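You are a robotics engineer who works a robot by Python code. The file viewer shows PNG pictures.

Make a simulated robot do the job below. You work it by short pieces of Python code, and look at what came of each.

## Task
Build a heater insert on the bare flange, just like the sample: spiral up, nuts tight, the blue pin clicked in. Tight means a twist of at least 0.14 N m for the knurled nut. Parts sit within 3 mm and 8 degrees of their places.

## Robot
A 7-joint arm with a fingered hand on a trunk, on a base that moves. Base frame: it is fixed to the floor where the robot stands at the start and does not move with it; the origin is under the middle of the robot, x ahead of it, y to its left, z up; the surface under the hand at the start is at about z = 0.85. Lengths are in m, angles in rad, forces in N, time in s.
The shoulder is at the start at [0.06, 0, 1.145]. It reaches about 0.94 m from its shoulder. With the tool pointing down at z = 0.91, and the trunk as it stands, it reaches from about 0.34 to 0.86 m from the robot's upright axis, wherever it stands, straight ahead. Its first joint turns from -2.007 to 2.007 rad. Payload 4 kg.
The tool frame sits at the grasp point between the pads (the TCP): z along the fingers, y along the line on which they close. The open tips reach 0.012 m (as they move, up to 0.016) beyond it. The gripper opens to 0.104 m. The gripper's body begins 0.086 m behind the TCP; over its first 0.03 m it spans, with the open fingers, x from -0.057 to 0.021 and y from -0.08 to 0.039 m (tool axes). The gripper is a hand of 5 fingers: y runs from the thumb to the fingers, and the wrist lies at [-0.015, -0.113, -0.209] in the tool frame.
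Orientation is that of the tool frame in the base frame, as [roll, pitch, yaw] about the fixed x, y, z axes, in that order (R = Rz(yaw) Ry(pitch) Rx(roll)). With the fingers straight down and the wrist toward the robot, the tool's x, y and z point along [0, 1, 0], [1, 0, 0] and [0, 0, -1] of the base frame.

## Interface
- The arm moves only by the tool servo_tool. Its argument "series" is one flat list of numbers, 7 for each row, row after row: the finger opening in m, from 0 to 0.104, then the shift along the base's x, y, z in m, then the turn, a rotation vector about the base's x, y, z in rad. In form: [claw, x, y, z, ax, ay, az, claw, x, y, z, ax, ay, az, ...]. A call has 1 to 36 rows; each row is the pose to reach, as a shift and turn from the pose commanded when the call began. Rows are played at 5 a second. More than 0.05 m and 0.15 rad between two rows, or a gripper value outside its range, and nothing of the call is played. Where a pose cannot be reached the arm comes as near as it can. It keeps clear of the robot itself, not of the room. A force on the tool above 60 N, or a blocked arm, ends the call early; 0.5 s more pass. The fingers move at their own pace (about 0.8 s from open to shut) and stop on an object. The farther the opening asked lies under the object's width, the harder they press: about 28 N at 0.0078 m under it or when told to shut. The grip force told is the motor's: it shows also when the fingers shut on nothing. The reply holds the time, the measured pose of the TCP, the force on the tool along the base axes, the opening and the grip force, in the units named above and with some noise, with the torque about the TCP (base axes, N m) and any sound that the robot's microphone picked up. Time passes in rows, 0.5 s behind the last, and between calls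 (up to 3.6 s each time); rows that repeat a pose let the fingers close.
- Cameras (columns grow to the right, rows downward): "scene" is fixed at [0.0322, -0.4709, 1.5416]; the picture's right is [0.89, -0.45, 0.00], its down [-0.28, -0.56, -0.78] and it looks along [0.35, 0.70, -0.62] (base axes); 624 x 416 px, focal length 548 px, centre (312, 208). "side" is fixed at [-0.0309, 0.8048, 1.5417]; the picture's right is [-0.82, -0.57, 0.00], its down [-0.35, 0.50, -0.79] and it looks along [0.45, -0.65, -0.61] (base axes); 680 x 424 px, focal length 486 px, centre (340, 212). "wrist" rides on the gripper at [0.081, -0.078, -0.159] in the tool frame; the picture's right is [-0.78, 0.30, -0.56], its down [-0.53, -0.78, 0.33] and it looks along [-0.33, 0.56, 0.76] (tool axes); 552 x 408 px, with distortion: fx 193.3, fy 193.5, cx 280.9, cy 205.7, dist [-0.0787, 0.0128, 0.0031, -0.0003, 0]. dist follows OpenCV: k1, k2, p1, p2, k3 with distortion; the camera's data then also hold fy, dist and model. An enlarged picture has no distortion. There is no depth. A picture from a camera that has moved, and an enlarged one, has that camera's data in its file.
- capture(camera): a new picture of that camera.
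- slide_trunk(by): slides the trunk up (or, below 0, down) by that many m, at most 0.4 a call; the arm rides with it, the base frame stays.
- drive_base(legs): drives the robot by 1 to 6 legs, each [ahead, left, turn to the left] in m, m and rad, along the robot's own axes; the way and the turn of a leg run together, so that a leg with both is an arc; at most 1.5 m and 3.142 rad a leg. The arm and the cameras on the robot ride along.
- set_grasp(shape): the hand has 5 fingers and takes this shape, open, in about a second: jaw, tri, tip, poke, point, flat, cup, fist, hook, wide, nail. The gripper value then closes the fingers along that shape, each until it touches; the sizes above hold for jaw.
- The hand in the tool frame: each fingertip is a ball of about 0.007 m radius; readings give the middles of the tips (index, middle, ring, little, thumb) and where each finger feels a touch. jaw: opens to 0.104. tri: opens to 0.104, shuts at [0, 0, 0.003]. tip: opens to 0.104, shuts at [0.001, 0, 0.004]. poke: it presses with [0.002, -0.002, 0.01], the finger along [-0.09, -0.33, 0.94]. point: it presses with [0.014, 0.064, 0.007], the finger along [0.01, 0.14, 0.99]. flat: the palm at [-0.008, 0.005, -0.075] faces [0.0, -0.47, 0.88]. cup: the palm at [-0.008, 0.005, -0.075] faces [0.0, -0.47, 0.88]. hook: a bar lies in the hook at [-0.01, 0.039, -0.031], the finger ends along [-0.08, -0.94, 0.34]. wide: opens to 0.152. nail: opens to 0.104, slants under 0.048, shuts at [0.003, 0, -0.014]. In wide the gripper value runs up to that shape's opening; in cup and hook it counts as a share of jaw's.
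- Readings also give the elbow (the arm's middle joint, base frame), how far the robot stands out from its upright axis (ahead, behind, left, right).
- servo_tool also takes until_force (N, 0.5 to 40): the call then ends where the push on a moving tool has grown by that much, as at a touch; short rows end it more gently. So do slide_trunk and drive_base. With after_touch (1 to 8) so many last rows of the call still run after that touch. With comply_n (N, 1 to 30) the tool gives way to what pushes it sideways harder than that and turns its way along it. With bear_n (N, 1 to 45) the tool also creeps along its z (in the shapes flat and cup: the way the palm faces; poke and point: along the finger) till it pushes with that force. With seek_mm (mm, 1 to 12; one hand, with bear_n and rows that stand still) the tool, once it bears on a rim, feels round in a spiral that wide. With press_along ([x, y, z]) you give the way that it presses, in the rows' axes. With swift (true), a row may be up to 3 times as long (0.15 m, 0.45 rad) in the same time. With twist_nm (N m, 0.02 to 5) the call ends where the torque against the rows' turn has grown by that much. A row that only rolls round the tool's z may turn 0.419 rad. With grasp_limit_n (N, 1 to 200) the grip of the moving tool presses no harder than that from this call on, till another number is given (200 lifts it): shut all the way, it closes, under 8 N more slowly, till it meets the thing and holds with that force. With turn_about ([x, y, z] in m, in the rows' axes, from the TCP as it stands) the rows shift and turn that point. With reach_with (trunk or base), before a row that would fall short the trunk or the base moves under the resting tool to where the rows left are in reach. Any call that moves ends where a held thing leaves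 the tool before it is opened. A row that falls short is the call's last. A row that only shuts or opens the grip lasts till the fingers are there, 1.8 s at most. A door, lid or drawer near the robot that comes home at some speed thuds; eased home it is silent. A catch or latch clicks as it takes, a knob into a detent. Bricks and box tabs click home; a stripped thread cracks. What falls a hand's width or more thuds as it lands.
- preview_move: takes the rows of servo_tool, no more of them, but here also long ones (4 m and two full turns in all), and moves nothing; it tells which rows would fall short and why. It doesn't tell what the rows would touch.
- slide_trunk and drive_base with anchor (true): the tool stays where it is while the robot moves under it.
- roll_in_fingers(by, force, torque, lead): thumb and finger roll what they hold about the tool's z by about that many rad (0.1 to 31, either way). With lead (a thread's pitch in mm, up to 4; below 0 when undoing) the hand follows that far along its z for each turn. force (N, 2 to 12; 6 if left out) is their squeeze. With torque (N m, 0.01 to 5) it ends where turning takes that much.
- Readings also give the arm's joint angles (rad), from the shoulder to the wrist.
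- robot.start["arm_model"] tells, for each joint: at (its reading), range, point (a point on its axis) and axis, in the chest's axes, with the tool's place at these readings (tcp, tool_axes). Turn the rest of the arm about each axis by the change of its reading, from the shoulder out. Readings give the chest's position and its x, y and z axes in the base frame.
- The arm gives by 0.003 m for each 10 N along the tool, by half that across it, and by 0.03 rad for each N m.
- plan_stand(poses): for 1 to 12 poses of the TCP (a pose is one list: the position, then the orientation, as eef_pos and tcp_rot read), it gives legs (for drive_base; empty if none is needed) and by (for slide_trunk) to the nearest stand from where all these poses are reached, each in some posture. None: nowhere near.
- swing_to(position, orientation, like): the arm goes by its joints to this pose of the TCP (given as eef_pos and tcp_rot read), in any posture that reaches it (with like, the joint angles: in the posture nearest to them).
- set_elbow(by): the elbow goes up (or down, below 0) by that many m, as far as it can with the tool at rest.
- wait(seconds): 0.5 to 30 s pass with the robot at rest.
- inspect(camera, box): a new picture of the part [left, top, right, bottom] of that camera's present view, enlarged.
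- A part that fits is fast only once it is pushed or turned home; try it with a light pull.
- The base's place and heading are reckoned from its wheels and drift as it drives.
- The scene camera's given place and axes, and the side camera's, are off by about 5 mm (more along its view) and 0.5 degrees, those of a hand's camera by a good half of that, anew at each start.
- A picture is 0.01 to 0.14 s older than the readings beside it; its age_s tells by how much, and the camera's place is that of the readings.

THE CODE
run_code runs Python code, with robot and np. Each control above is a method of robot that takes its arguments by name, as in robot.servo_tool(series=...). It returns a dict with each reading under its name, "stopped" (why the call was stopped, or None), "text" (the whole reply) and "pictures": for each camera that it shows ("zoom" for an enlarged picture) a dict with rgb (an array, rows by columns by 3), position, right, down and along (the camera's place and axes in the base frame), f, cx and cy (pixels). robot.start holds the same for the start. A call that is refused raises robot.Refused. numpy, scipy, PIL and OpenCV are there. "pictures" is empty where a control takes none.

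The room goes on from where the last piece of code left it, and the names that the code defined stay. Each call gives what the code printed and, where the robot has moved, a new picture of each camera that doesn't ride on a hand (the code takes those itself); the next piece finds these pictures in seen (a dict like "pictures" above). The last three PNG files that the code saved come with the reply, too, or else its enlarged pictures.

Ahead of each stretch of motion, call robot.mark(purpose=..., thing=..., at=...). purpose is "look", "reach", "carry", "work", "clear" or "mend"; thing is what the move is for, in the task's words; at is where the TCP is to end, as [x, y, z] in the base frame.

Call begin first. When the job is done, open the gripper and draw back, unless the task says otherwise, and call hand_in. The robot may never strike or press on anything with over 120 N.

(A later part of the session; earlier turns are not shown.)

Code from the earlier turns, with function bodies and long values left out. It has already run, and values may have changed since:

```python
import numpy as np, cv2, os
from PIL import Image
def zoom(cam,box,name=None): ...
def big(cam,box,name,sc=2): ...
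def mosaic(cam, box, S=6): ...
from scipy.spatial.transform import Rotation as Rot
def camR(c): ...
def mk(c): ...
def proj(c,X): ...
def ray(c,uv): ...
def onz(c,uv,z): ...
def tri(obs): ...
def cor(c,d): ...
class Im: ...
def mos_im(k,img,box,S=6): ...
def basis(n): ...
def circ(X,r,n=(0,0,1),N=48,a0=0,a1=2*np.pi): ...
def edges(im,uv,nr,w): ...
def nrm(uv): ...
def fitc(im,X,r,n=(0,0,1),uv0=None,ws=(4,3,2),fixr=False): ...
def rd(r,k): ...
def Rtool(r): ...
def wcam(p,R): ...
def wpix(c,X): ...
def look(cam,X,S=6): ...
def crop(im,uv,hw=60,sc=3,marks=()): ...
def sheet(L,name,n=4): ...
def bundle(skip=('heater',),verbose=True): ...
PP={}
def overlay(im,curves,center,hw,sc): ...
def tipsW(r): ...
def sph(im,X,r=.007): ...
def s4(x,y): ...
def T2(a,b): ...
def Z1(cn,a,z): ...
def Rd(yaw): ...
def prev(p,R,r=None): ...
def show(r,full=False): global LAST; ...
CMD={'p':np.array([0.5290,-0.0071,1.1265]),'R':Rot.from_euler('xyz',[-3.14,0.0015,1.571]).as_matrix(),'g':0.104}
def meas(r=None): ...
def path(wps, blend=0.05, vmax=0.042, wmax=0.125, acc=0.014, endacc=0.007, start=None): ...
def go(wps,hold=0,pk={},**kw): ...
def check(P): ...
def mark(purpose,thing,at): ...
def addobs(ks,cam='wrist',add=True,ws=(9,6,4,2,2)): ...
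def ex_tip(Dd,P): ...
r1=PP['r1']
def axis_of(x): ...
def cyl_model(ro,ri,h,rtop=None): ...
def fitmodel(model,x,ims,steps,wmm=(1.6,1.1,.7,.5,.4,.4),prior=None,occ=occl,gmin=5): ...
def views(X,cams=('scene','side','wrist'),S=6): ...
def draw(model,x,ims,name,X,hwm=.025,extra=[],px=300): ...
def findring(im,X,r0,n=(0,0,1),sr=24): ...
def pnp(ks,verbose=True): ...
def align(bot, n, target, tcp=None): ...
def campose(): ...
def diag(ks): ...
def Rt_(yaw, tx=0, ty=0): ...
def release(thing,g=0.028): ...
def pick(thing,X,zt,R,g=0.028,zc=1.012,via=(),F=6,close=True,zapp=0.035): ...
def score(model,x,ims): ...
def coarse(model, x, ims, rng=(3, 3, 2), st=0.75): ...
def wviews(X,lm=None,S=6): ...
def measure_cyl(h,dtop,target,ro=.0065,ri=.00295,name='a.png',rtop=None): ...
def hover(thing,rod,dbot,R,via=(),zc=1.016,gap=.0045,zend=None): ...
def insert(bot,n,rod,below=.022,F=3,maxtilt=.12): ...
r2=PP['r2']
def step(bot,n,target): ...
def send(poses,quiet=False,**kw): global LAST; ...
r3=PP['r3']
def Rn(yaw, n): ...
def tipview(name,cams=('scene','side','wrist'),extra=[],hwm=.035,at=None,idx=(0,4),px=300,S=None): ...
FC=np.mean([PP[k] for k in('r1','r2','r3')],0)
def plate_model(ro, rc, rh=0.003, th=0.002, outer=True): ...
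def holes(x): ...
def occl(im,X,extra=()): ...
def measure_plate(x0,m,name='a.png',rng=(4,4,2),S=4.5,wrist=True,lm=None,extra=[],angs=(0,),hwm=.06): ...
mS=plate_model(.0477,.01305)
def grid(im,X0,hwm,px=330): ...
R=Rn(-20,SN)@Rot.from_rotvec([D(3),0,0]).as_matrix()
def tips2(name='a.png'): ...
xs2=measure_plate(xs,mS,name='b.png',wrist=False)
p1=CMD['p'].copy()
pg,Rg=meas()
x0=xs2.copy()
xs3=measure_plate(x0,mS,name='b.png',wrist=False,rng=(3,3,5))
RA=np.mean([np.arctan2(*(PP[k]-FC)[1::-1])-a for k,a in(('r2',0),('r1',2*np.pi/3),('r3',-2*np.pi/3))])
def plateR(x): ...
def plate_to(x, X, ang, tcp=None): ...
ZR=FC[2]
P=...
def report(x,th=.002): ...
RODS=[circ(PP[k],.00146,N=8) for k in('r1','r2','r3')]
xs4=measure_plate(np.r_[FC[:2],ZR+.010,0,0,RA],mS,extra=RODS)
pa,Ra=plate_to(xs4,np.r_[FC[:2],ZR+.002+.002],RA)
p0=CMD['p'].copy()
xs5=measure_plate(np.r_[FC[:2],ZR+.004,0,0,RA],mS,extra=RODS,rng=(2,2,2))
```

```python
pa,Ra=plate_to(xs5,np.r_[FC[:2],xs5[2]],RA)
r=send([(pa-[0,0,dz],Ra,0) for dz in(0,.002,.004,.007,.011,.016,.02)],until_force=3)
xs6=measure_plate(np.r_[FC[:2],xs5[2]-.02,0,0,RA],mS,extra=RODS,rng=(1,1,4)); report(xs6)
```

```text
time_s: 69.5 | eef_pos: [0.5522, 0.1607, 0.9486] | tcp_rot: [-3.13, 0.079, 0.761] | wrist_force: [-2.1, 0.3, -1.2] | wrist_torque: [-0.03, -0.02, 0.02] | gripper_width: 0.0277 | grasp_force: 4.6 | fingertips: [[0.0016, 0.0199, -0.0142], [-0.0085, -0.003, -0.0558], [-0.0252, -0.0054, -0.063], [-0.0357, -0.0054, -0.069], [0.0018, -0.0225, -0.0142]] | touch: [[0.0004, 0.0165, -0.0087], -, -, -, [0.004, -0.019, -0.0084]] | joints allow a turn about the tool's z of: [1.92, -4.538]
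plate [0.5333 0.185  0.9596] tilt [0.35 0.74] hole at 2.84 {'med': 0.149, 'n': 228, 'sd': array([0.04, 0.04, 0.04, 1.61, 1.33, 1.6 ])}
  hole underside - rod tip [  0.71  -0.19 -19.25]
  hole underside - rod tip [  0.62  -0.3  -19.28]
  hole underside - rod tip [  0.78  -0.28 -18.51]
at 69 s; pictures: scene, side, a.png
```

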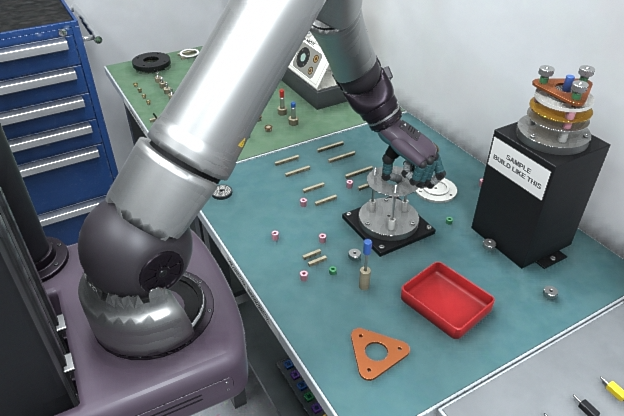

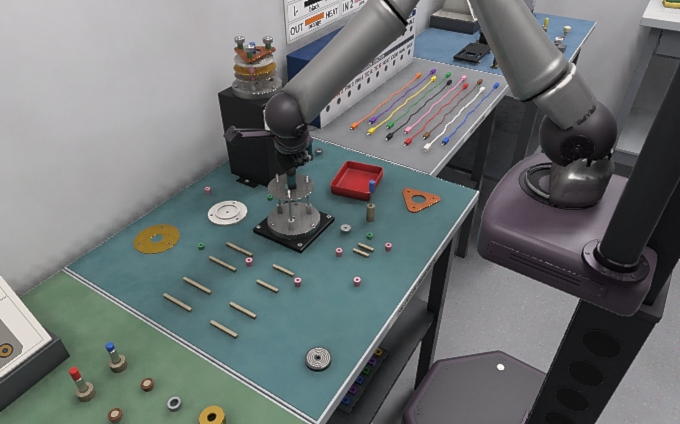

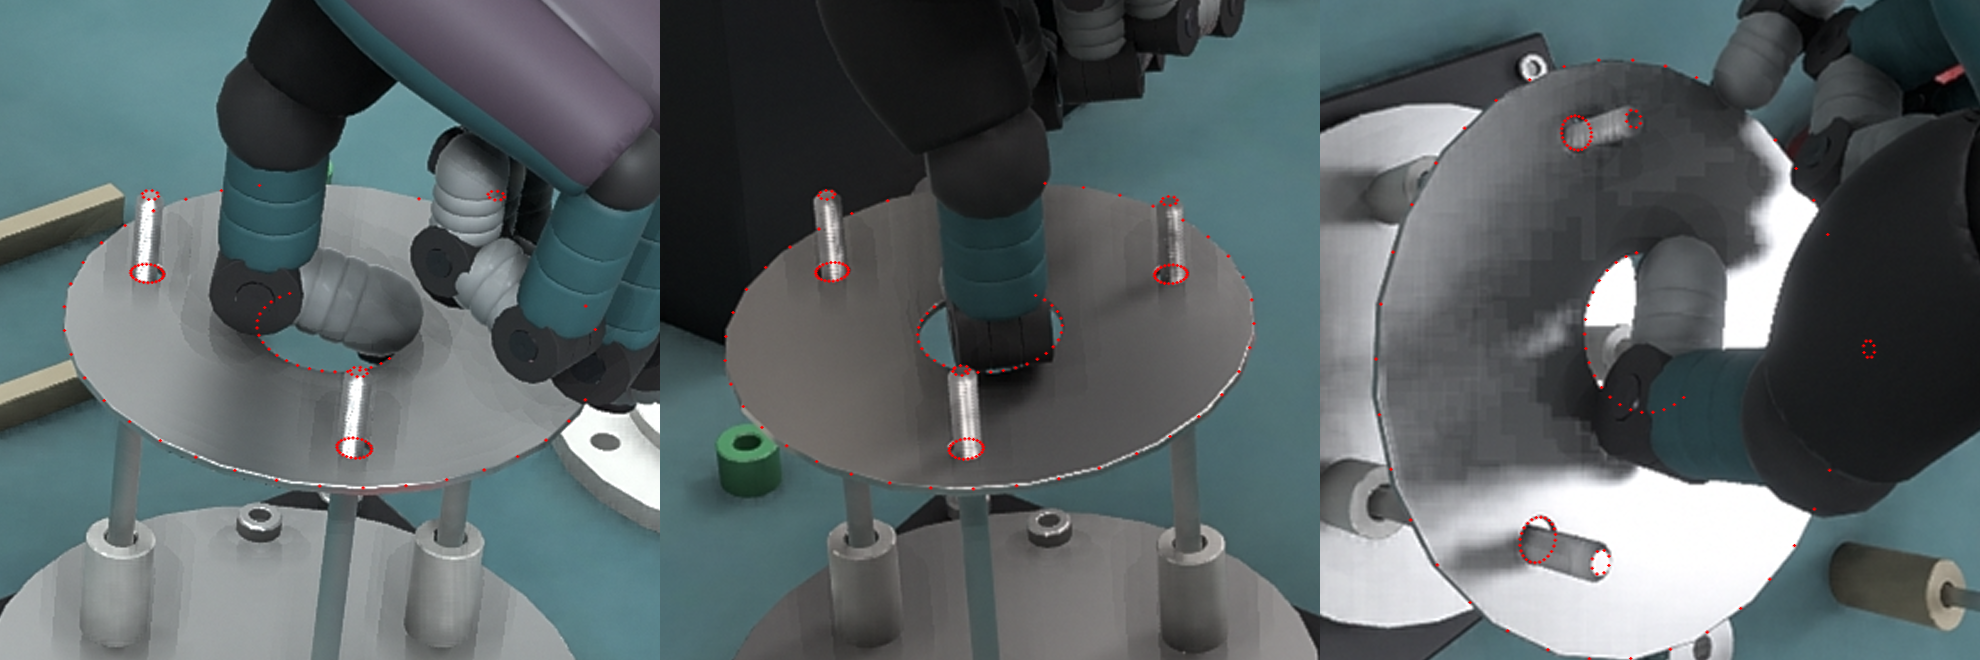

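```python
p0=CMD['p']+[-.001,.0003,0]
r=send([(p0-[0,0,dz],CMD['R'],0) for dz in np.r_[.002,np.arange(.007,.0521,.005)]],until_force=4)
z=xs6[2]-(p0[2]-CMD['p'][2])
xs7=measure_plate(np.r_[FC[:2],z,0,0,RA],mS,extra=RODS,rng=(1,1,4),wrist=False,hwm=.075); report(xs7)
```

```text
time_s: 72.1 | eef_pos: [0.5514, 0.1609, 0.8986] | tcp_rot: [-3.13, 0.079, 0.761] | wrist_force: [-0.5, 0.1, -1.8] | wrist_torque: [-0.04, -0.02, 0.03] | gripper_width: 0.0276 | grasp_force: 4.5 | fingertips: [[0.0016, 0.0199, -0.0142], [-0.0085, -0.003, -0.0558], [-0.0252, -0.0054, -0.063], [-0.0357, -0.0054, -0.069], [0.0018, -0.0225, -0.0142]] | touch: [[0.0013, 0.0164, -0.0081], -, -, -, [0.0037, -0.0191, -0.0092]] | joints allow a turn about the tool's z of: [1.92, -1.222]
plate [0.5322 0.1857 0.9088] tilt [0.16 0.22] hole at 2.75 {'med': 0.106, 'n': 168, 'sd': array([0.05, 0.05, 0.05, 1.91, 1.49, 1.88])}
  hole underside - rod tip [ -0.37   0.46 -69.92]
  hole underside - rod tip [ -0.42   0.44 -69.88]
  hole underside - rod tip [ -0.36   0.44 -69.66]
at 72 s; pictures: scene, side, a.png
```

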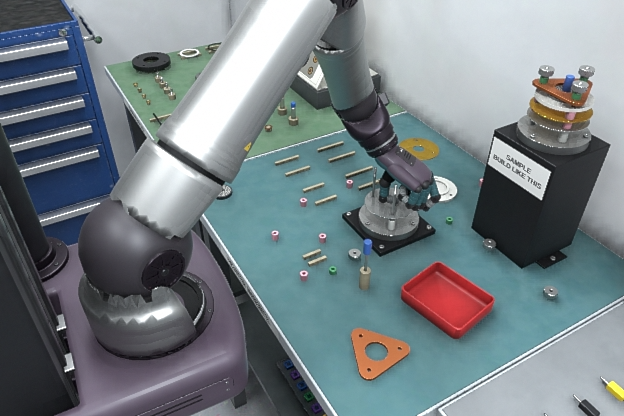

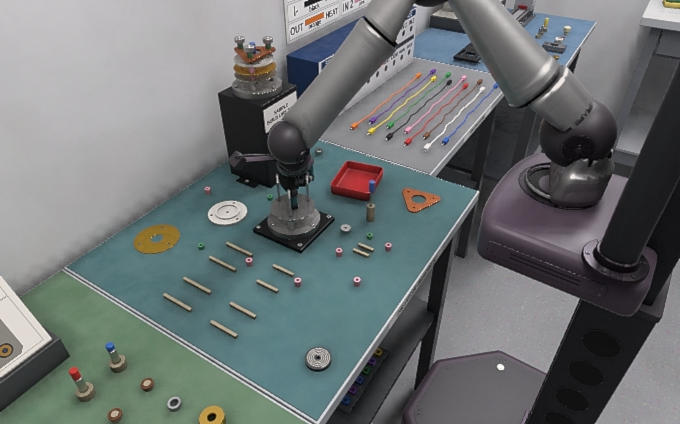

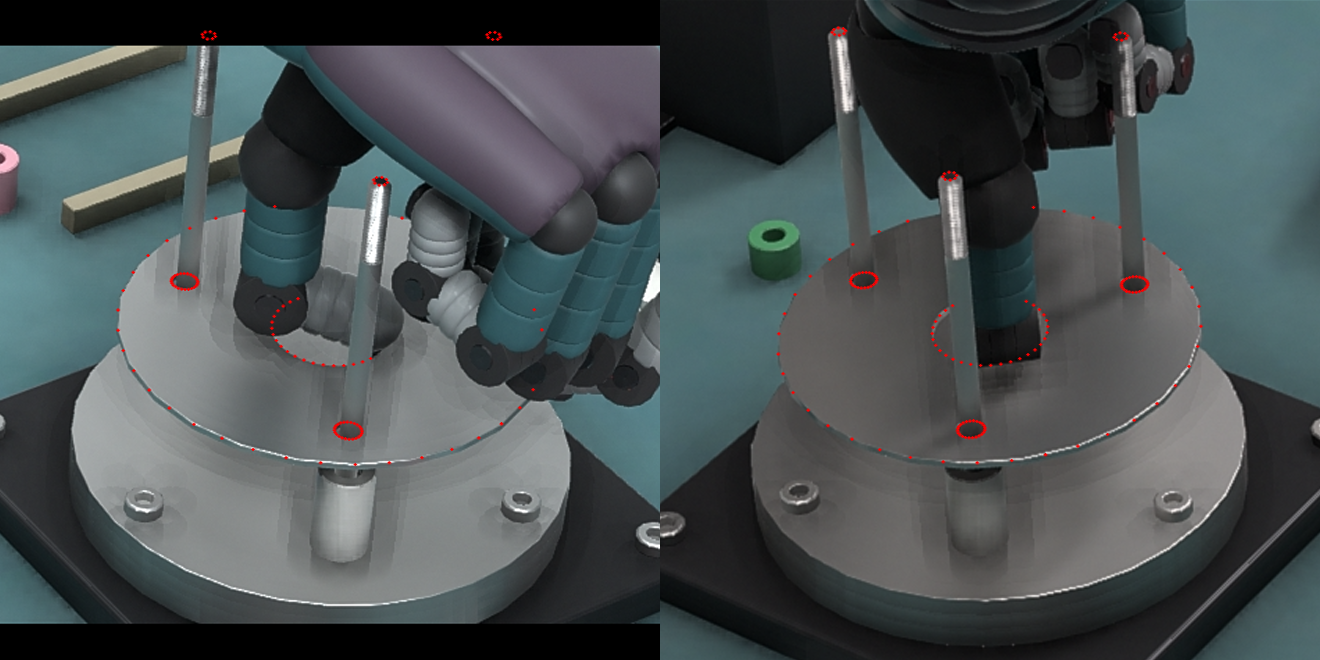

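```python
p0=CMD['p'].copy()
r=send([(p0-[0,0,dz],CMD['R'],0) for dz in (.003,.006,.008)],until_force=3)
p0=CMD['p'].copy(); mark('clear','silver plate',[p0[0],p0[1],1.01])
R=CMD['R']
P=[(p0,R,.043)]+path([([p0[0],p0[1],1.012],None,.043)],start=(p0,R,.043),acc=.006,vmax=.03)
r=send(P)
xs8=measure_plate(np.r_[FC[:2],.9005,0,0,RA],mS,extra=RODS,rng=(1,1,3),wrist=False,hwm=.075)
```

```text
time_s: 73.1 | eef_pos: [0.5509, 0.1608, 0.8899] | tcp_rot: [-3.132, 0.079, 0.761] | wrist_force: [1.4, 1.0, 0.2] | wrist_torque: [-0.03, -0.03, -0.03] | gripper_width: 0.0278 | grasp_force: 5.4 | fingertips: [[0.0021, 0.0191, -0.0129], [-0.0085, -0.003, -0.0558], [-0.0252, -0.0054, -0.063], [-0.0357, -0.0054, -0.069], [0.0018, -0.0225, -0.0142]] | touch: [[0.0011, 0.0162, -0.0092], -, -, -, [0.0034, -0.0185, -0.0094]] | joints allow a turn about the tool's z of: [1.92, -6.283]
time_s: 76.3 | eef_pos: [0.5525, 0.1615, 1.0123] | tcp_rot: [-3.132, 0.079, 0.762] | wrist_force: [-0.1, 0.3, 0.3] | wrist_torque: [-0.01, 0.01, 0.0] | gripper_width: 0.044 | grasp_force: 0.0 | fingertips: [[0.0012, 0.0282, -0.0142], [-0.0087, -0.0043, -0.0471], [-0.0243, -0.007, -0.0555], [-0.0358, -0.0078, -0.0617], [0.0024, -0.0284, -0.0154]] | joints allow a turn about the tool's z of: [1.745, -3.84]
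plate [0.5321 0.1852 0.9004] tilt [0.08 0.05] hole at 2.66 {'med': 0.089, 'n': 244, 'sd': array([0.04, 0.04, 0.04, 1.33, 1.35, 1.52])}
at 76 s; pictures: scene, side, a.png
```

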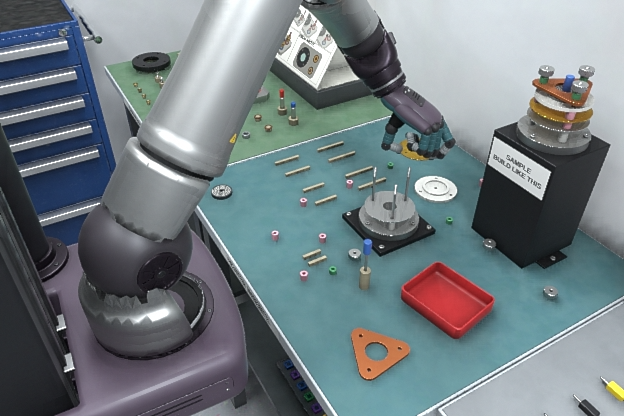

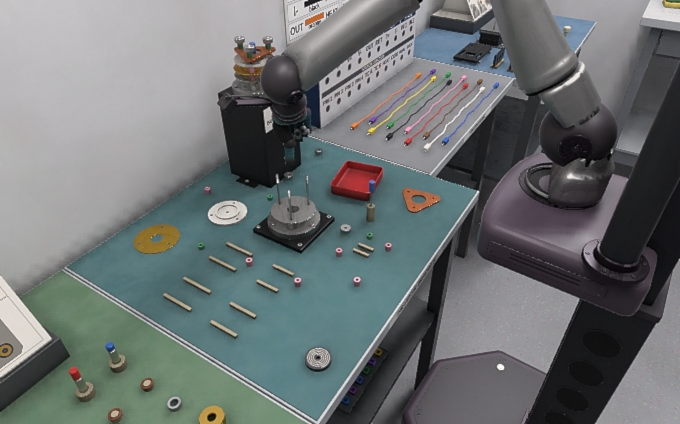

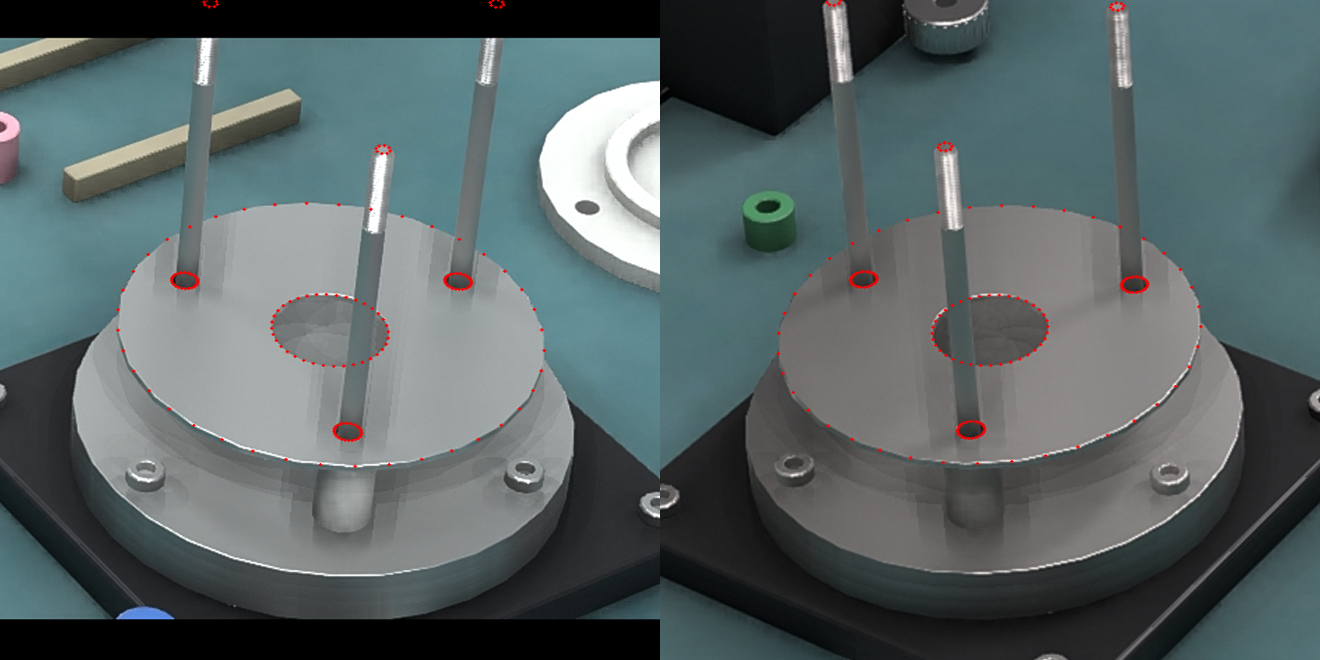

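```python
X=PP['pB']; mark('reach','pink spacer',[X[0],X[1],.8625])
r=robot.set_grasp(shape='tip'); LAST=r; CMD['g']=.104
r=pick('pink spacer',X,0.8626,Rt_(12,-2),via=[([0.47,0.26,1.012],Rt_(-10,-2),0.05)])
LM=['gB','c0','go1','go2','pF','nA','gC','gA','pA','c1','c2','heater']
PP['heater']=np.array([0.2820,0.4310,0.8585])
LM.remove('heater')
tipview('a.png',hwm=.03,px=250)
```

```text
time_s: 82.7 | eef_pos: [0.4165, 0.3169, 0.8634] | tcp_rot: [3.112, -0.003, 1.778] | wrist_force: [0.1, -1.0, -0.4] | mean force: [0.08, -0.01, 0.28] | wrist_torque: [-0.02, 0.02, -0.01] | gripper_width: 0.0107 | grasp_force: 6.3 | fingertips: [[0.0012, 0.0113, 0.0036], [-0.0079, -0.0034, -0.0536], [-0.025, -0.0068, -0.0621], [-0.0364, -0.0063, -0.0678], [0.0001, -0.0119, 0.002]] | touch: [[-0.0001, 0.0064, 0.0041], -, -, -, [0.0011, -0.0056, 0.0029]] | joints allow a turn about the tool's z of: [2.967, -6.283]
at 83 s; pictures: scene, side, a.png
```

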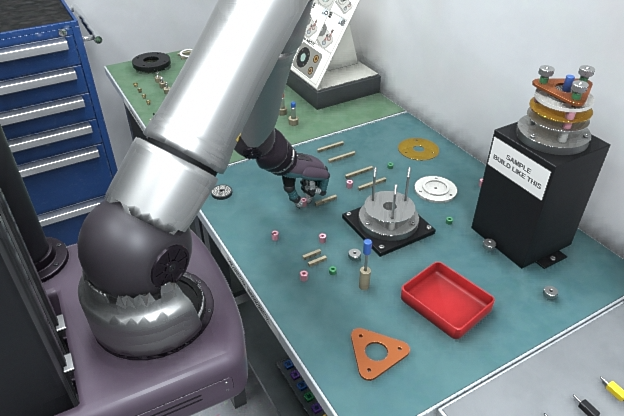

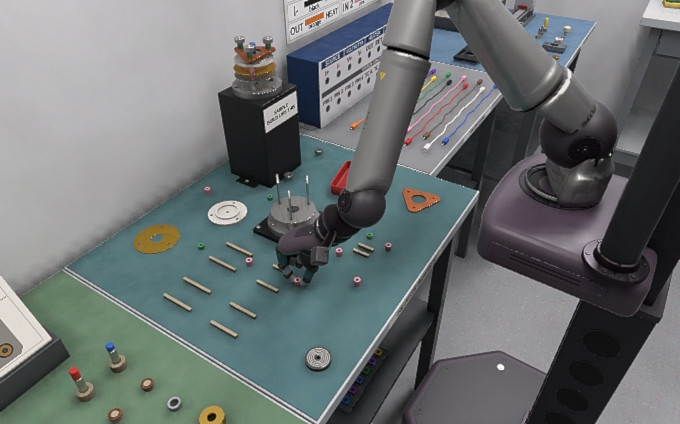

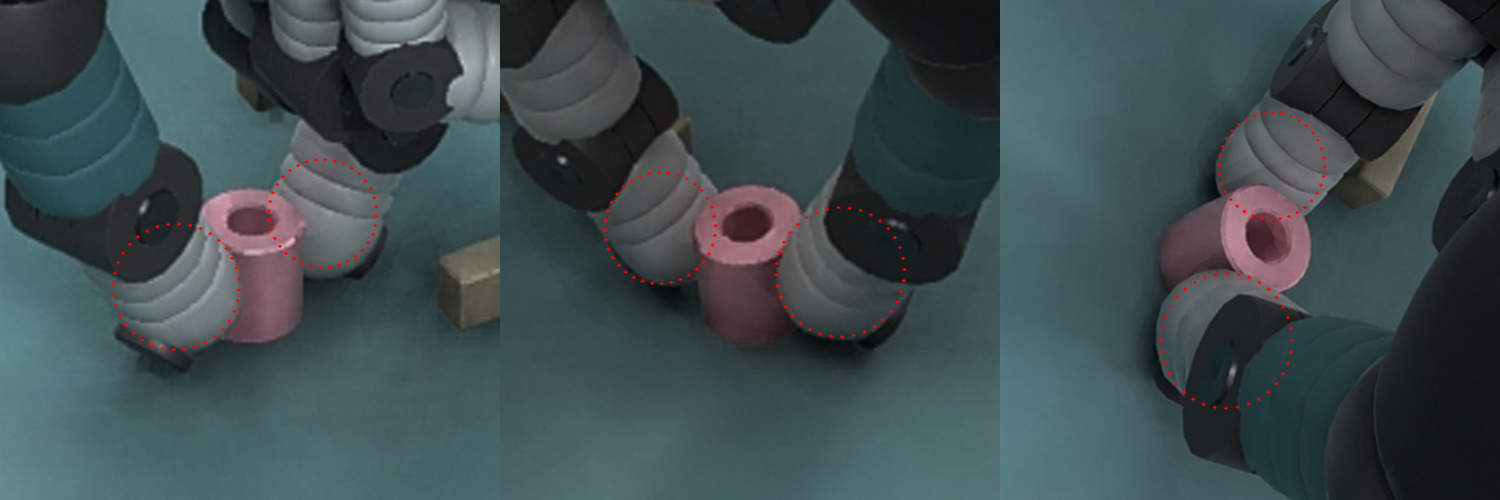

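```python
def hover(thing,rod,dbot,R,via=(),zc=1.012,gap=.004,zend=None):
    p0=CMD['p']; tgt=np.r_[rod[:2]+[-.0005,.0008],rod[2]+gap+dbot]
    wps=[(p0+[0,0,.06],None,0)]+list(via)+[(np.r_[tgt[:2],zc],R,0),(tgt,R,0)]
    P=path(wps,blend=[.035]+[.04]*len(via)+[.012]); t=check(P)
    if 'every row' not in t: print(t); return None
    mark('carry',thing,np.r_[rod[:2],zend or rod[2]-.022]); return send(P+[P[-1]])
r=hover('pink spacer',r1,.013,Rt_(0,-2),via=[([0.46,0.27,1.012],Rt_(0,-2),0)])
bot,n=measure_cyl(.014,.001,r1)
```

```text
time_s: 85.4 | eef_pos: [0.511, 0.216, 0.9932] | tcp_rot: [3.107, -0.002, 1.569] | wrist_force: [0.9, -0.1, 0.0] | wrist_torque: [0.01, -0.01, -0.05] | gripper_width: 0.0107 | grasp_force: 6.0 | fingertips: [[0.0012, 0.0113, 0.0036], [-0.0084, -0.0026, -0.0592], [-0.0252, -0.0057, -0.0652], [-0.0368, -0.0058, -0.0696], [0.0003, -0.0115, 0.0025]] | touch: [[0.0002, 0.0065, 0.0039], -, -, -, [0.0011, -0.0068, 0.0036]] | joints allow a turn about the tool's z of: [2.967, -0.524]
bottom-target mm [-0.87  0.54  4.53] tilt deg [2.  0.7] {'med': 0.138, 'n': 241, 'sd': array([0.05, 0.04, 0.05, 7.62, 5.8 ])}
at 85 s; pictures: scene, side, a.png
```

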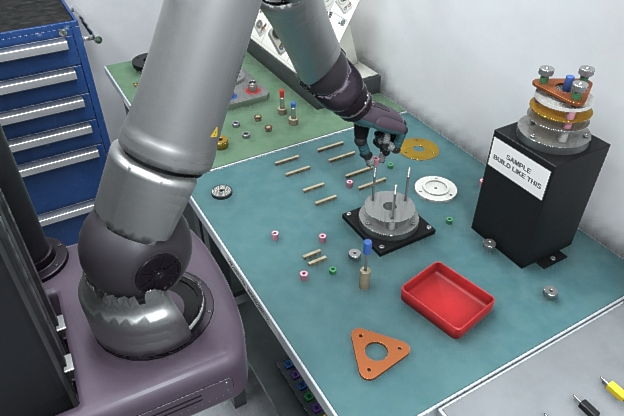

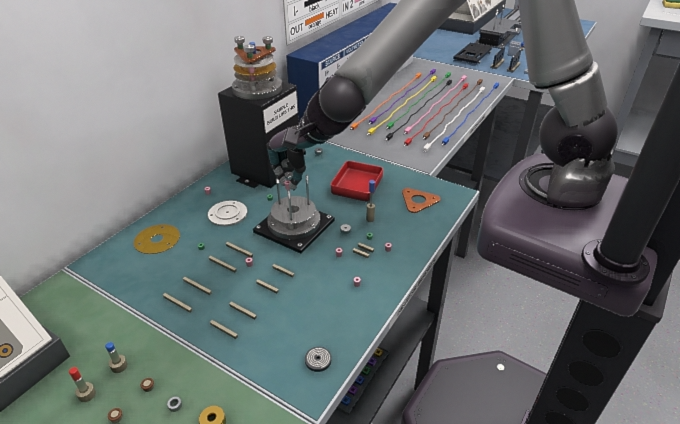

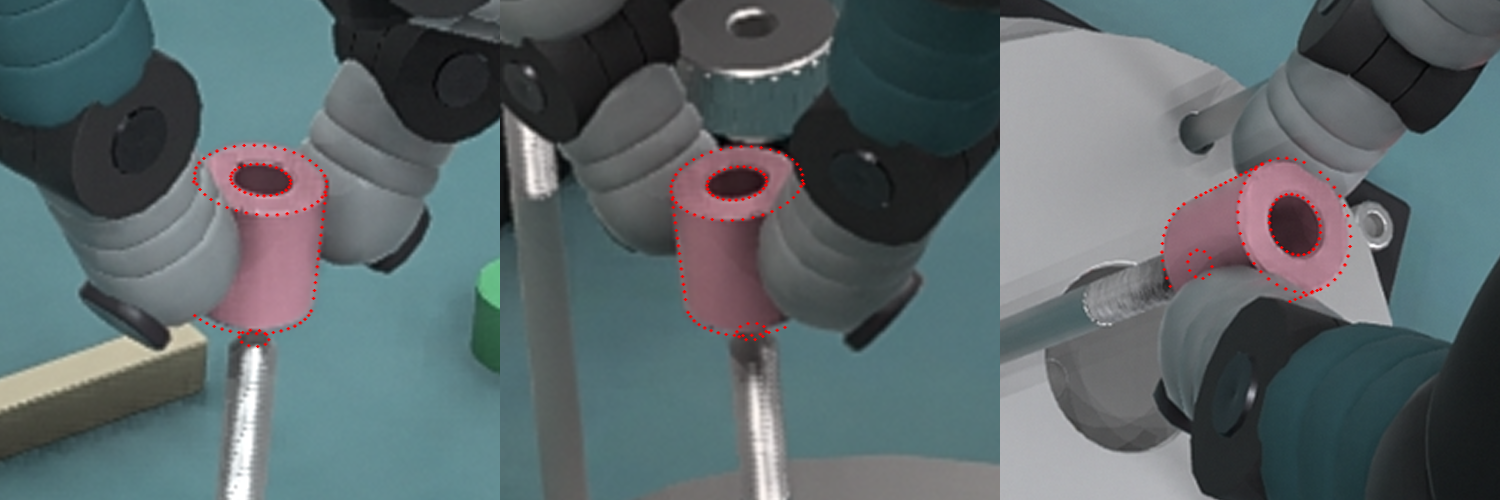

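```python
def finish(thing,bot,n,rod,**k):
    r=insert(bot,n,rod,F=5,**k)
    if meas()[0][2]<rod[2]-.004 and 'left the tool' not in (r['stopped'] or ''):
        release(thing); return True
    return False
def holding(w0=.005,w1=.0145): return w0<LAST['gripper_width']<w1 and LAST['grasp_force']>2
if finish('pink spacer',bot,n,r1):
    r=pick('pink spacer',PP['pC'],0.8624,Rt_(3,-2),via=[([0.522,0.27,1.008],Rt_(0,-2),None)],zc=1.005)
    if r and holding():
        r=hover('pink spacer',r2,.013,Rt_(0,-2),via=[([0.553,0.27,1.012],Rt_(0,-2),0)])
        bot,n=measure_cyl(.014,.001,r2)
im=look('scene',r1-[0,0,.05]); Image.fromarray(im.rgb).save('b.png')
```

```text
time_s: 87.8 | eef_pos: [0.5133, 0.2155, 0.9549] | tcp_rot: [3.073, -0.013, 1.57] | wrist_force: [-0.2, -0.8, 0.3] | wrist_torque: [-0.01, 0.04, 0.0] | gripper_width: 0.0115 | grasp_force: 5.9 | fingertips: [[0.0014, 0.0109, 0.003], [-0.0084, -0.0026, -0.0592], [-0.0247, -0.0046, -0.0662], [-0.0368, -0.0058, -0.0696], [0.0013, -0.012, 0.0016]] | touch: [[0.0001, 0.0057, 0.0034], -, -, -, [0.0006, -0.0057, 0.0026]] | joints allow a turn about the tool's z of: [3.142, -6.283]
stopped: None
time_s: 89.2 | eef_pos: [0.5132, 0.2156, 0.955] | tcp_rot: [3.071, -0.011, 1.568] | wrist_force: [0.0, 0.4, 0.0] | mean force: [-0.13, -0.01, -0.12] | wrist_torque: [-0.01, 0.01, -0.01] | gripper_width: 0.0289 | grasp_force: 0.1 | fingertips: [[-0.0002, 0.0214, 0.0041], [-0.0087, -0.0038, -0.0479], [-0.0253, -0.0076, -0.0581], [-0.0367, -0.0081, -0.0632], [-0.0003, -0.0225, 0.0035]] | joints allow a turn about the tool's z of: [3.142, -6.283]
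time_s: 93.5 | eef_pos: [0.5307, 0.3298, 0.863] | tcp_rot: [3.108, -0.001, 1.627] | wrist_force: [-0.1, -0.5, 1.9] | mean force: [-0.36, -0.08, 1.34] | wrist_torque: [0.0, 0.03, -0.01] | gripper_width: 0.0024 | grasp_force: 3.9 | fingertips: [[0.0005, 0.0101, 0.0044], [-0.0083, -0.0049, -0.0539], [-0.0245, -0.0067, -0.0618], [-0.0362, -0.0073, -0.0677], [-0.0003, -0.0137, 0.004]] | touch: [[0.0022, 0.0047, 0.0058], -, -, -, [0.0017, -0.0099, 0.0062]] | joints allow a turn about the tool's z of: [2.269, -6.283]
at 94 s; pictures: scene, side, b.png
```

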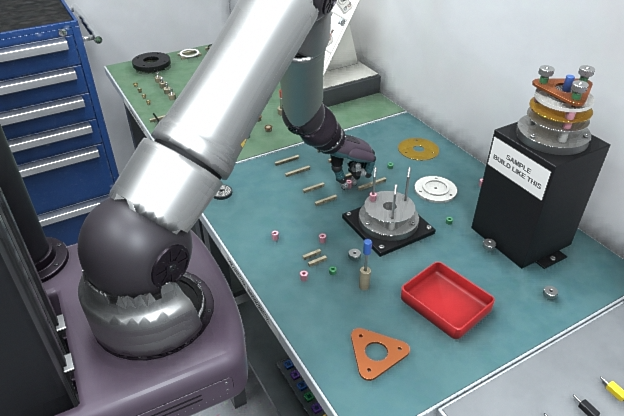

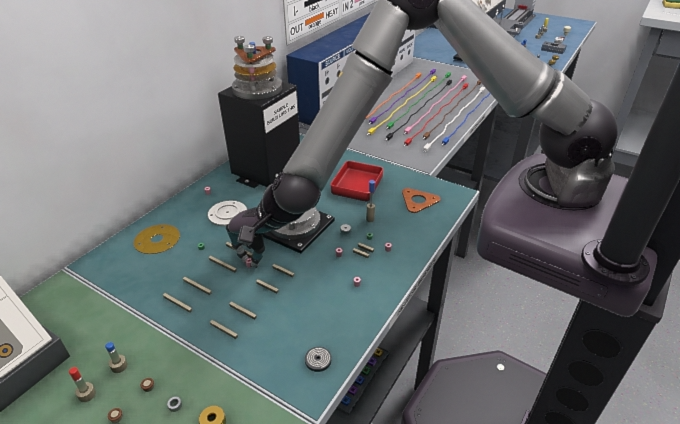

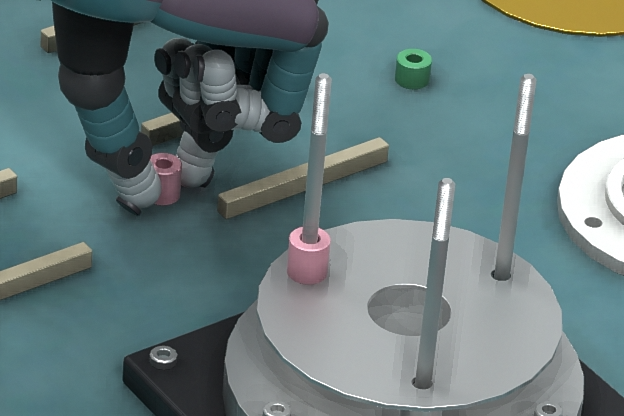

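```python
def gap(): 
    t=rd(LAST,'fingertips'); return np.linalg.norm(t[0]-t[4])
def holding(a=.0205,b=.0275): return a<gap()<b and LAST['grasp_force']>2
bot,n=measure_cyl(.014,.001,np.r_[PP['pC'][:2],.85])
```

```text
bottom-target mm [-1.65  1.08  0.46] tilt deg [ 0.7 -0.3] {'med': 0.125, 'n': 231, 'sd': array([0.05, 0.04, 0.05, 8.45, 6.96])}
at 94 s; pictures: a.png
```

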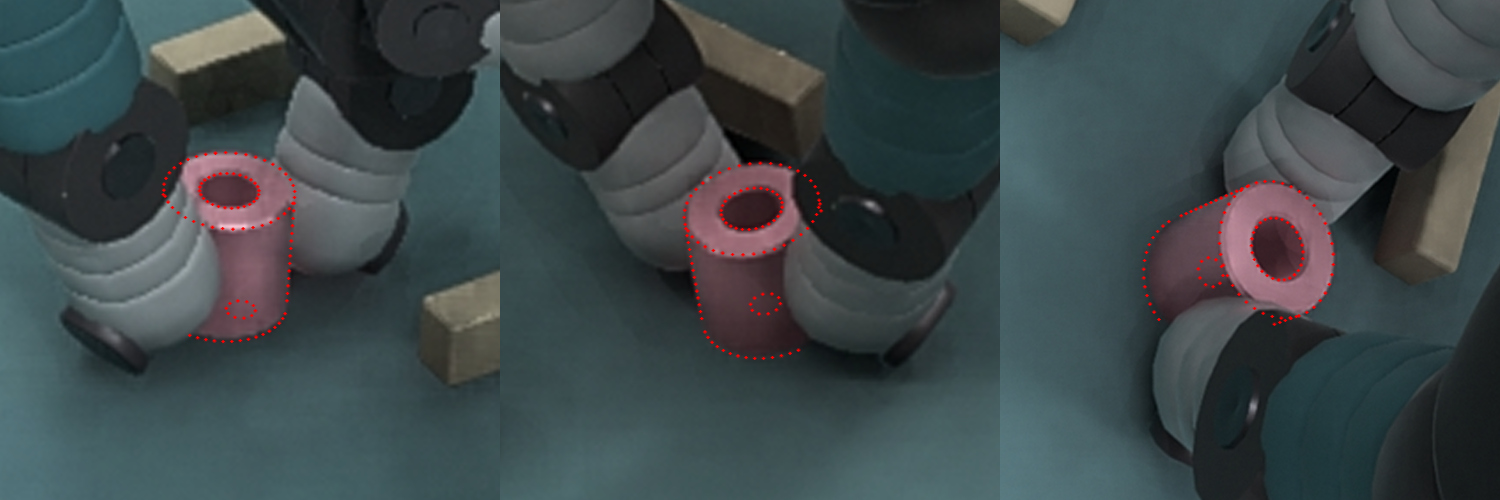

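```python
r=hover('pink spacer',r2,.0125,Rt_(0,-2),via=[([0.553,0.27,1.012],Rt_(0,-2),0)])
bot,n=measure_cyl(.014,.0015,r2)
```

```text
time_s: 96.2 | eef_pos: [0.5688, 0.1872, 0.9924] | tcp_rot: [3.109, 0.002, 1.577] | wrist_force: [0.6, -1.0, 0.1] | wrist_torque: [-0.01, 0.01, -0.01] | gripper_width: 0.0055 | grasp_force: 2.7 | fingertips: [[0.0011, 0.0085, 0.0039], [-0.0083, -0.0049, -0.0539], [-0.0255, -0.0057, -0.0619], [-0.0363, -0.0067, -0.0669], [0.0005, -0.0143, 0.0033]] | touch: [[0.0017, 0.0038, 0.0039], -, -, -, [0.0014, -0.0087, 0.003]] | joints allow a turn about the tool's z of: [2.618, -3.665]
bottom-target mm [-1.05  1.93  3.69] tilt deg [-0.6  0.4] {'med': 0.105, 'n': 250, 'sd': array([0.05, 0.04, 0.05, 7.15, 5.76])}
at 96 s; pictures: scene, side, a.png
```

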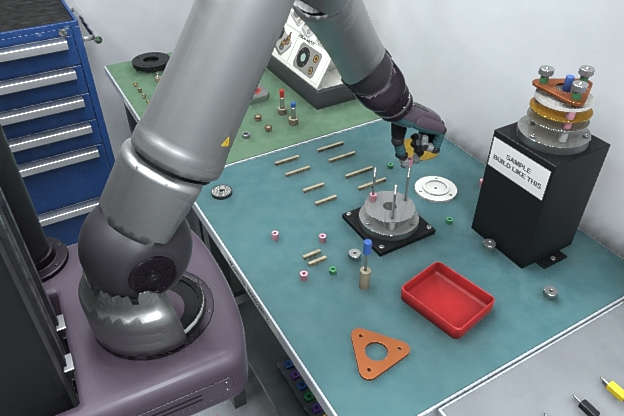

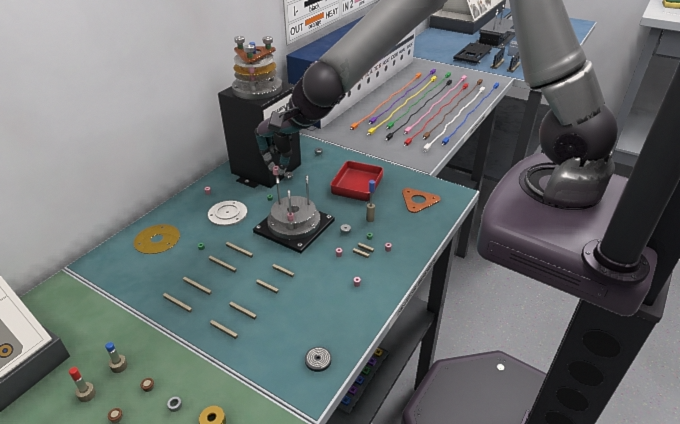

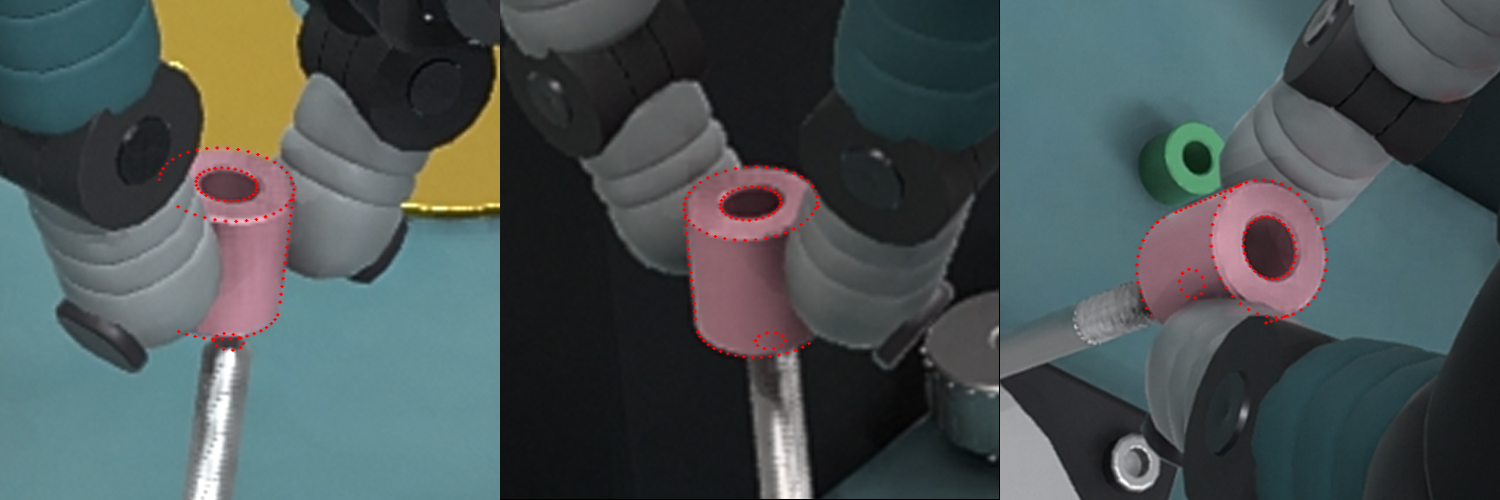

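```python
if finish('pink spacer',bot,n,r2):
    r=pick('pink spacer',PP['pD'],0.8632,Rt_(-8,-2),via=[([0.45,0.2,1.008],Rt_(-5,-2),None)],zc=1.008)
    if r and holding():
        r=hover('pink spacer',r3,.013,Rt_(0,-2),via=[([0.44,0.175,1.012],Rt_(0,-2),0)])
        bot,n=measure_cyl(.014,.001,r3)
im=look('scene',r1-[0,0,.05]); Image.fromarray(im.rgb).save('b.png')
```

```text
time_s: 98.7 | eef_pos: [0.5685, 0.185, 0.9544] | tcp_rot: [3.122, -0.013, 1.575] | wrist_force: [1.0, -0.3, 0.7] | wrist_torque: [-0.02, 0.0, 0.02] | gripper_width: 0.0056 | grasp_force: 3.1 | fingertips: [[0.0008, 0.0091, 0.0046], [-0.0083, -0.0049, -0.0539], [-0.0255, -0.0057, -0.0619], [-0.0363, -0.0067, -0.0669], [0.0005, -0.0143, 0.0033]] | touch: [[0.0027, 0.0048, 0.0037], -, -, -, [0.0025, -0.0078, 0.0038]] | joints allow a turn about the tool's z of: [2.793, -0.349]
stopped: None
time_s: 100.3 | eef_pos: [0.5683, 0.1853, 0.9543] | tcp_rot: [3.122, -0.013, 1.575] | wrist_force: [0.0, 0.6, 0.2] | mean force: [0.35, -0.15, 0.23] | wrist_torque: [0.02, -0.01, 0.02] | gripper_width: 0.027 | grasp_force: 0.1 | fingertips: [[-0.0009, 0.0208, 0.0041], [-0.0095, -0.0033, -0.0475], [-0.025, -0.0068, -0.0568], [-0.0361, -0.0085, -0.0623], [0.0003, -0.0228, 0.0025]] | joints allow a turn about the tool's z of: [2.793, -0.349]
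time_s: 105.0 | eef_pos: [0.4012, 0.2049, 0.8643] | tcp_rot: [3.105, -0.003, 1.436] | wrist_force: [-0.5, 0.7, 0.4] | mean force: [0.1, -0.31, 0.08] | wrist_torque: [-0.01, 0.02, -0.03] | gripper_width: 0.0089 | grasp_force: 5.8 | fingertips: [[0.001, 0.0079, 0.0039], [-0.0075, -0.0029, -0.0546], [-0.0252, -0.0075, -0.062], [-0.0358, -0.0069, -0.0695], [0.0003, -0.014, 0.0025]] | touch: [[0.0008, 0.0051, 0.0046], -, -, -, [0.0004, -0.0076, 0.0029]] | joints allow a turn about the tool's z of: [3.142, -6.283]
time_s: 107.7 | eef_pos: [0.5147, 0.1528, 0.9942] | tcp_rot: [3.11, -0.001, 1.57] | wrist_force: [0.3, 1.5, 0.5] | wrist_torque: [0.01, -0.01, 0.02] | gripper_width: 0.0095 | grasp_force: 5.3 | fingertips: [[0.0007, 0.0102, 0.0032], [-0.0077, -0.0025, -0.058], [-0.0244, -0.005, -0.0651], [-0.0365, -0.0044, -0.0709], [-0.0005, -0.013, 0.0029]] | touch: [[0.0, 0.0053, 0.0038], -, -, -, [-0.0009, -0.0078, 0.0035]] | joints allow a turn about the tool's z of: [3.142, -0.349]
bottom-target mm [-2.33 -0.6   4.35] tilt deg [1.  0.7] {'med': 0.089, 'n': 232, 'sd': array([0.05, 0.04, 0.04, 7.3 , 5.97])}
at 108 s; pictures: scene, side, a.png, b.png
```

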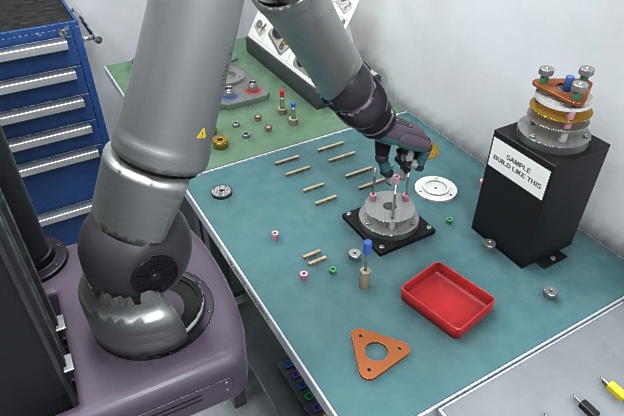

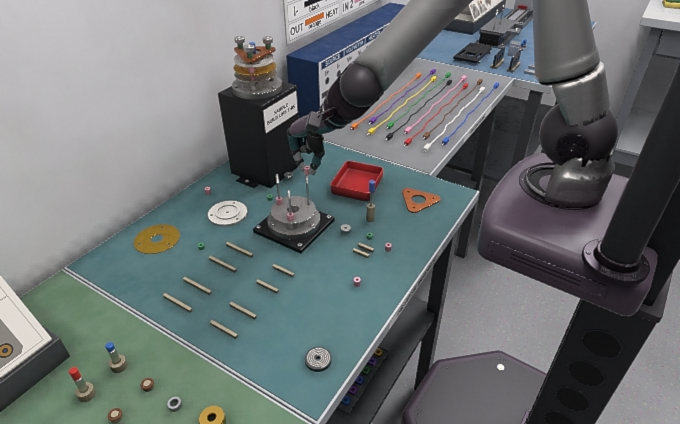

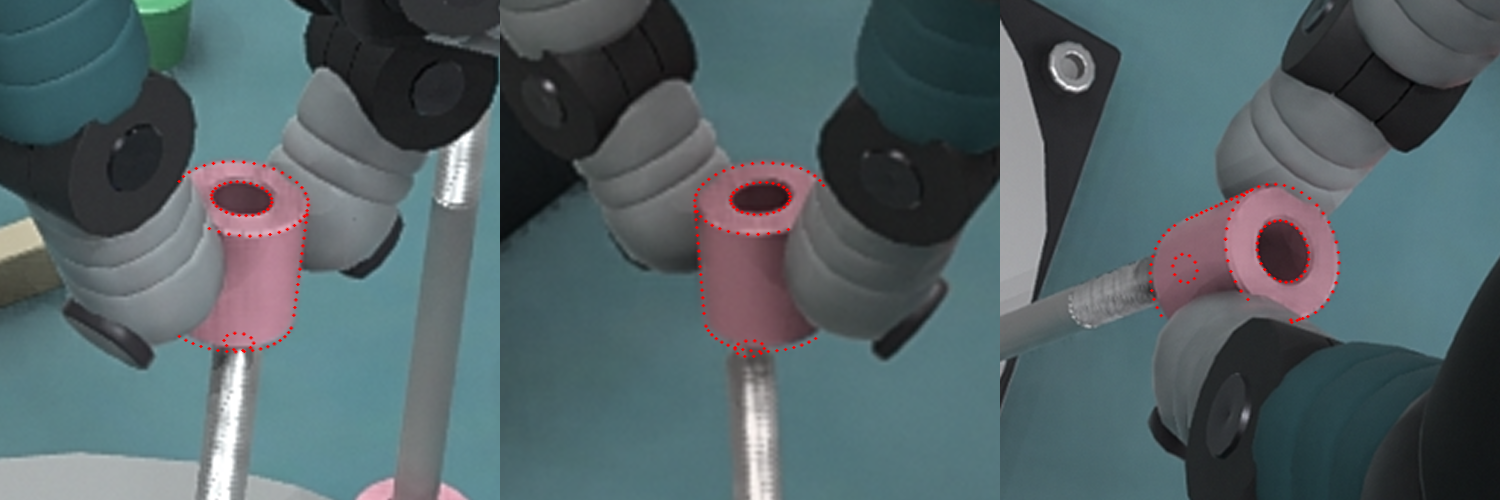

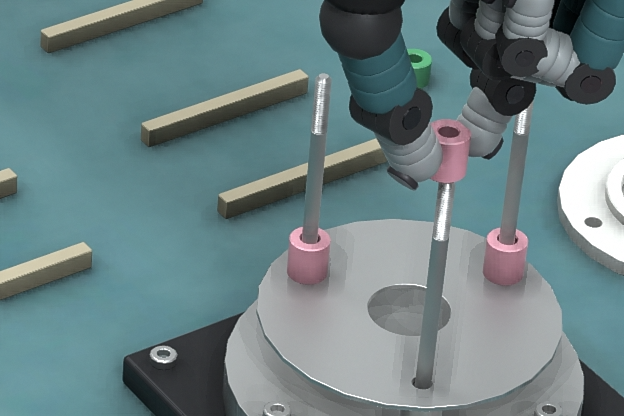

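```python
ok=finish('pink spacer',bot,n,r3)
Q=np.array([PP[k] for k in('go1','go2','go3')]); GX=Q.mean(0); GA=np.arctan2(*(Q[0]-GX)[1::-1]); print(GX,np.degrees(GA))
if ok:
    R=Rt_(4.6); tg=np.r_[GX[:2],.85]-R[:,1]*.0305-R[:,0]*.0015; p0=CMD['p']
    P=path([([p0[0],p0[1],1.012],None,.028),([.61,.28,1.012],R,.07),(tg+[0,0,.085],R,.104),(tg+[0,0,.045],R,.104)],blend=[.015,.05,.04])
    t=check(P); print(t)
    if 'every' in t:
        mark('reach','gold plate',tg-[0,0,.006]); send(P); LAST=robot.set_grasp(shape='nail'); CMD['g']=.104
        p0=CMD['p'].copy(); p1=tg+[0,0,.001]
        r=send([(p0+(p1-p0)*t,R,g) for t,g in((.1,.08),(.3,.055),(.55,.045),(.78,.045),(.93,.045),(1,.045),(1,.045))])
        tips2()
```

```text
time_s: 110.2 | eef_pos: [0.5173, 0.155, 0.9535] | tcp_rot: [3.096, -0.009, 1.572] | wrist_force: [-1.7, -1.1, 0.7] | wrist_torque: [0.0, 0.04, -0.01] | gripper_width: 0.0075 | grasp_force: 6.2 | fingertips: [[0.0007, 0.0102, 0.0032], [-0.0077, -0.0025, -0.058], [-0.0244, -0.005, -0.0651], [-0.0365, -0.0044, -0.0709], [0.0, -0.0131, 0.0024]] | touch: [[0.0002, 0.0053, 0.0047], -, -, -, [0.0013, -0.007, 0.0029]] | joints allow a turn about the tool's z of: [3.316, -6.283]
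stopped: None
time_s: 111.8 | eef_pos: [0.5176, 0.1553, 0.9536] | tcp_rot: [3.096, -0.009, 1.57] | wrist_force: [0.0, 0.4, 0.2] | mean force: [-0.48, -0.45, 0.27] | wrist_torque: [0.04, 0.0, 0.0] | gripper_width: 0.0285 | grasp_force: 0.0 | fingertips: [[0.0002, 0.0209, 0.0047], [-0.0083, -0.0036, -0.049], [-0.0254, -0.0066, -0.0571], [-0.0356, -0.0074, -0.0628], [-0.0006, -0.0231, 0.0036]] | joints allow a turn about the tool's z of: [3.316, -6.283]
[0.7496 0.3848 0.8524] 62.575179519898796
every row is in reach
time_s: 115.5 | eef_pos: [0.7184, 0.3806, 0.8954] | tcp_rot: [-3.141, 0.005, 1.652] | wrist_force: [0.0, 0.5, 0.0] | wrist_torque: [-0.05, -0.01, -0.01] | gripper_width: 0.0985 | grasp_force: 0.3 | fingertips: [[0.0, 0.0574, 0.0023], [-0.0091, -0.0038, -0.0476], [-0.0247, -0.0068, -0.055], [-0.0373, -0.009, -0.0614], [-0.0002, -0.0578, 0.0009]] | joints allow a turn about the tool's z of: [0.524, -1.222]
time_s: 118.3 | eef_pos: [0.719, 0.3801, 0.8507] | tcp_rot: [-3.141, 0.005, 1.652] | wrist_force: [0.5, 0.7, 0.2] | wrist_torque: [0.01, -0.02, 0.02] | gripper_width: 0.0448 | grasp_force: 0.1 | fingertips: [[0.0015, 0.0301, -0.0147], [-0.0097, -0.0046, -0.047], [-0.0254, -0.0076, -0.056], [-0.036, -0.0073, -0.0616], [0.0005, -0.0303, -0.015]] | joints allow a turn about the tool's z of: [0.524, -1.222]
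at 118 s; pictures: scene, side, a.png
```

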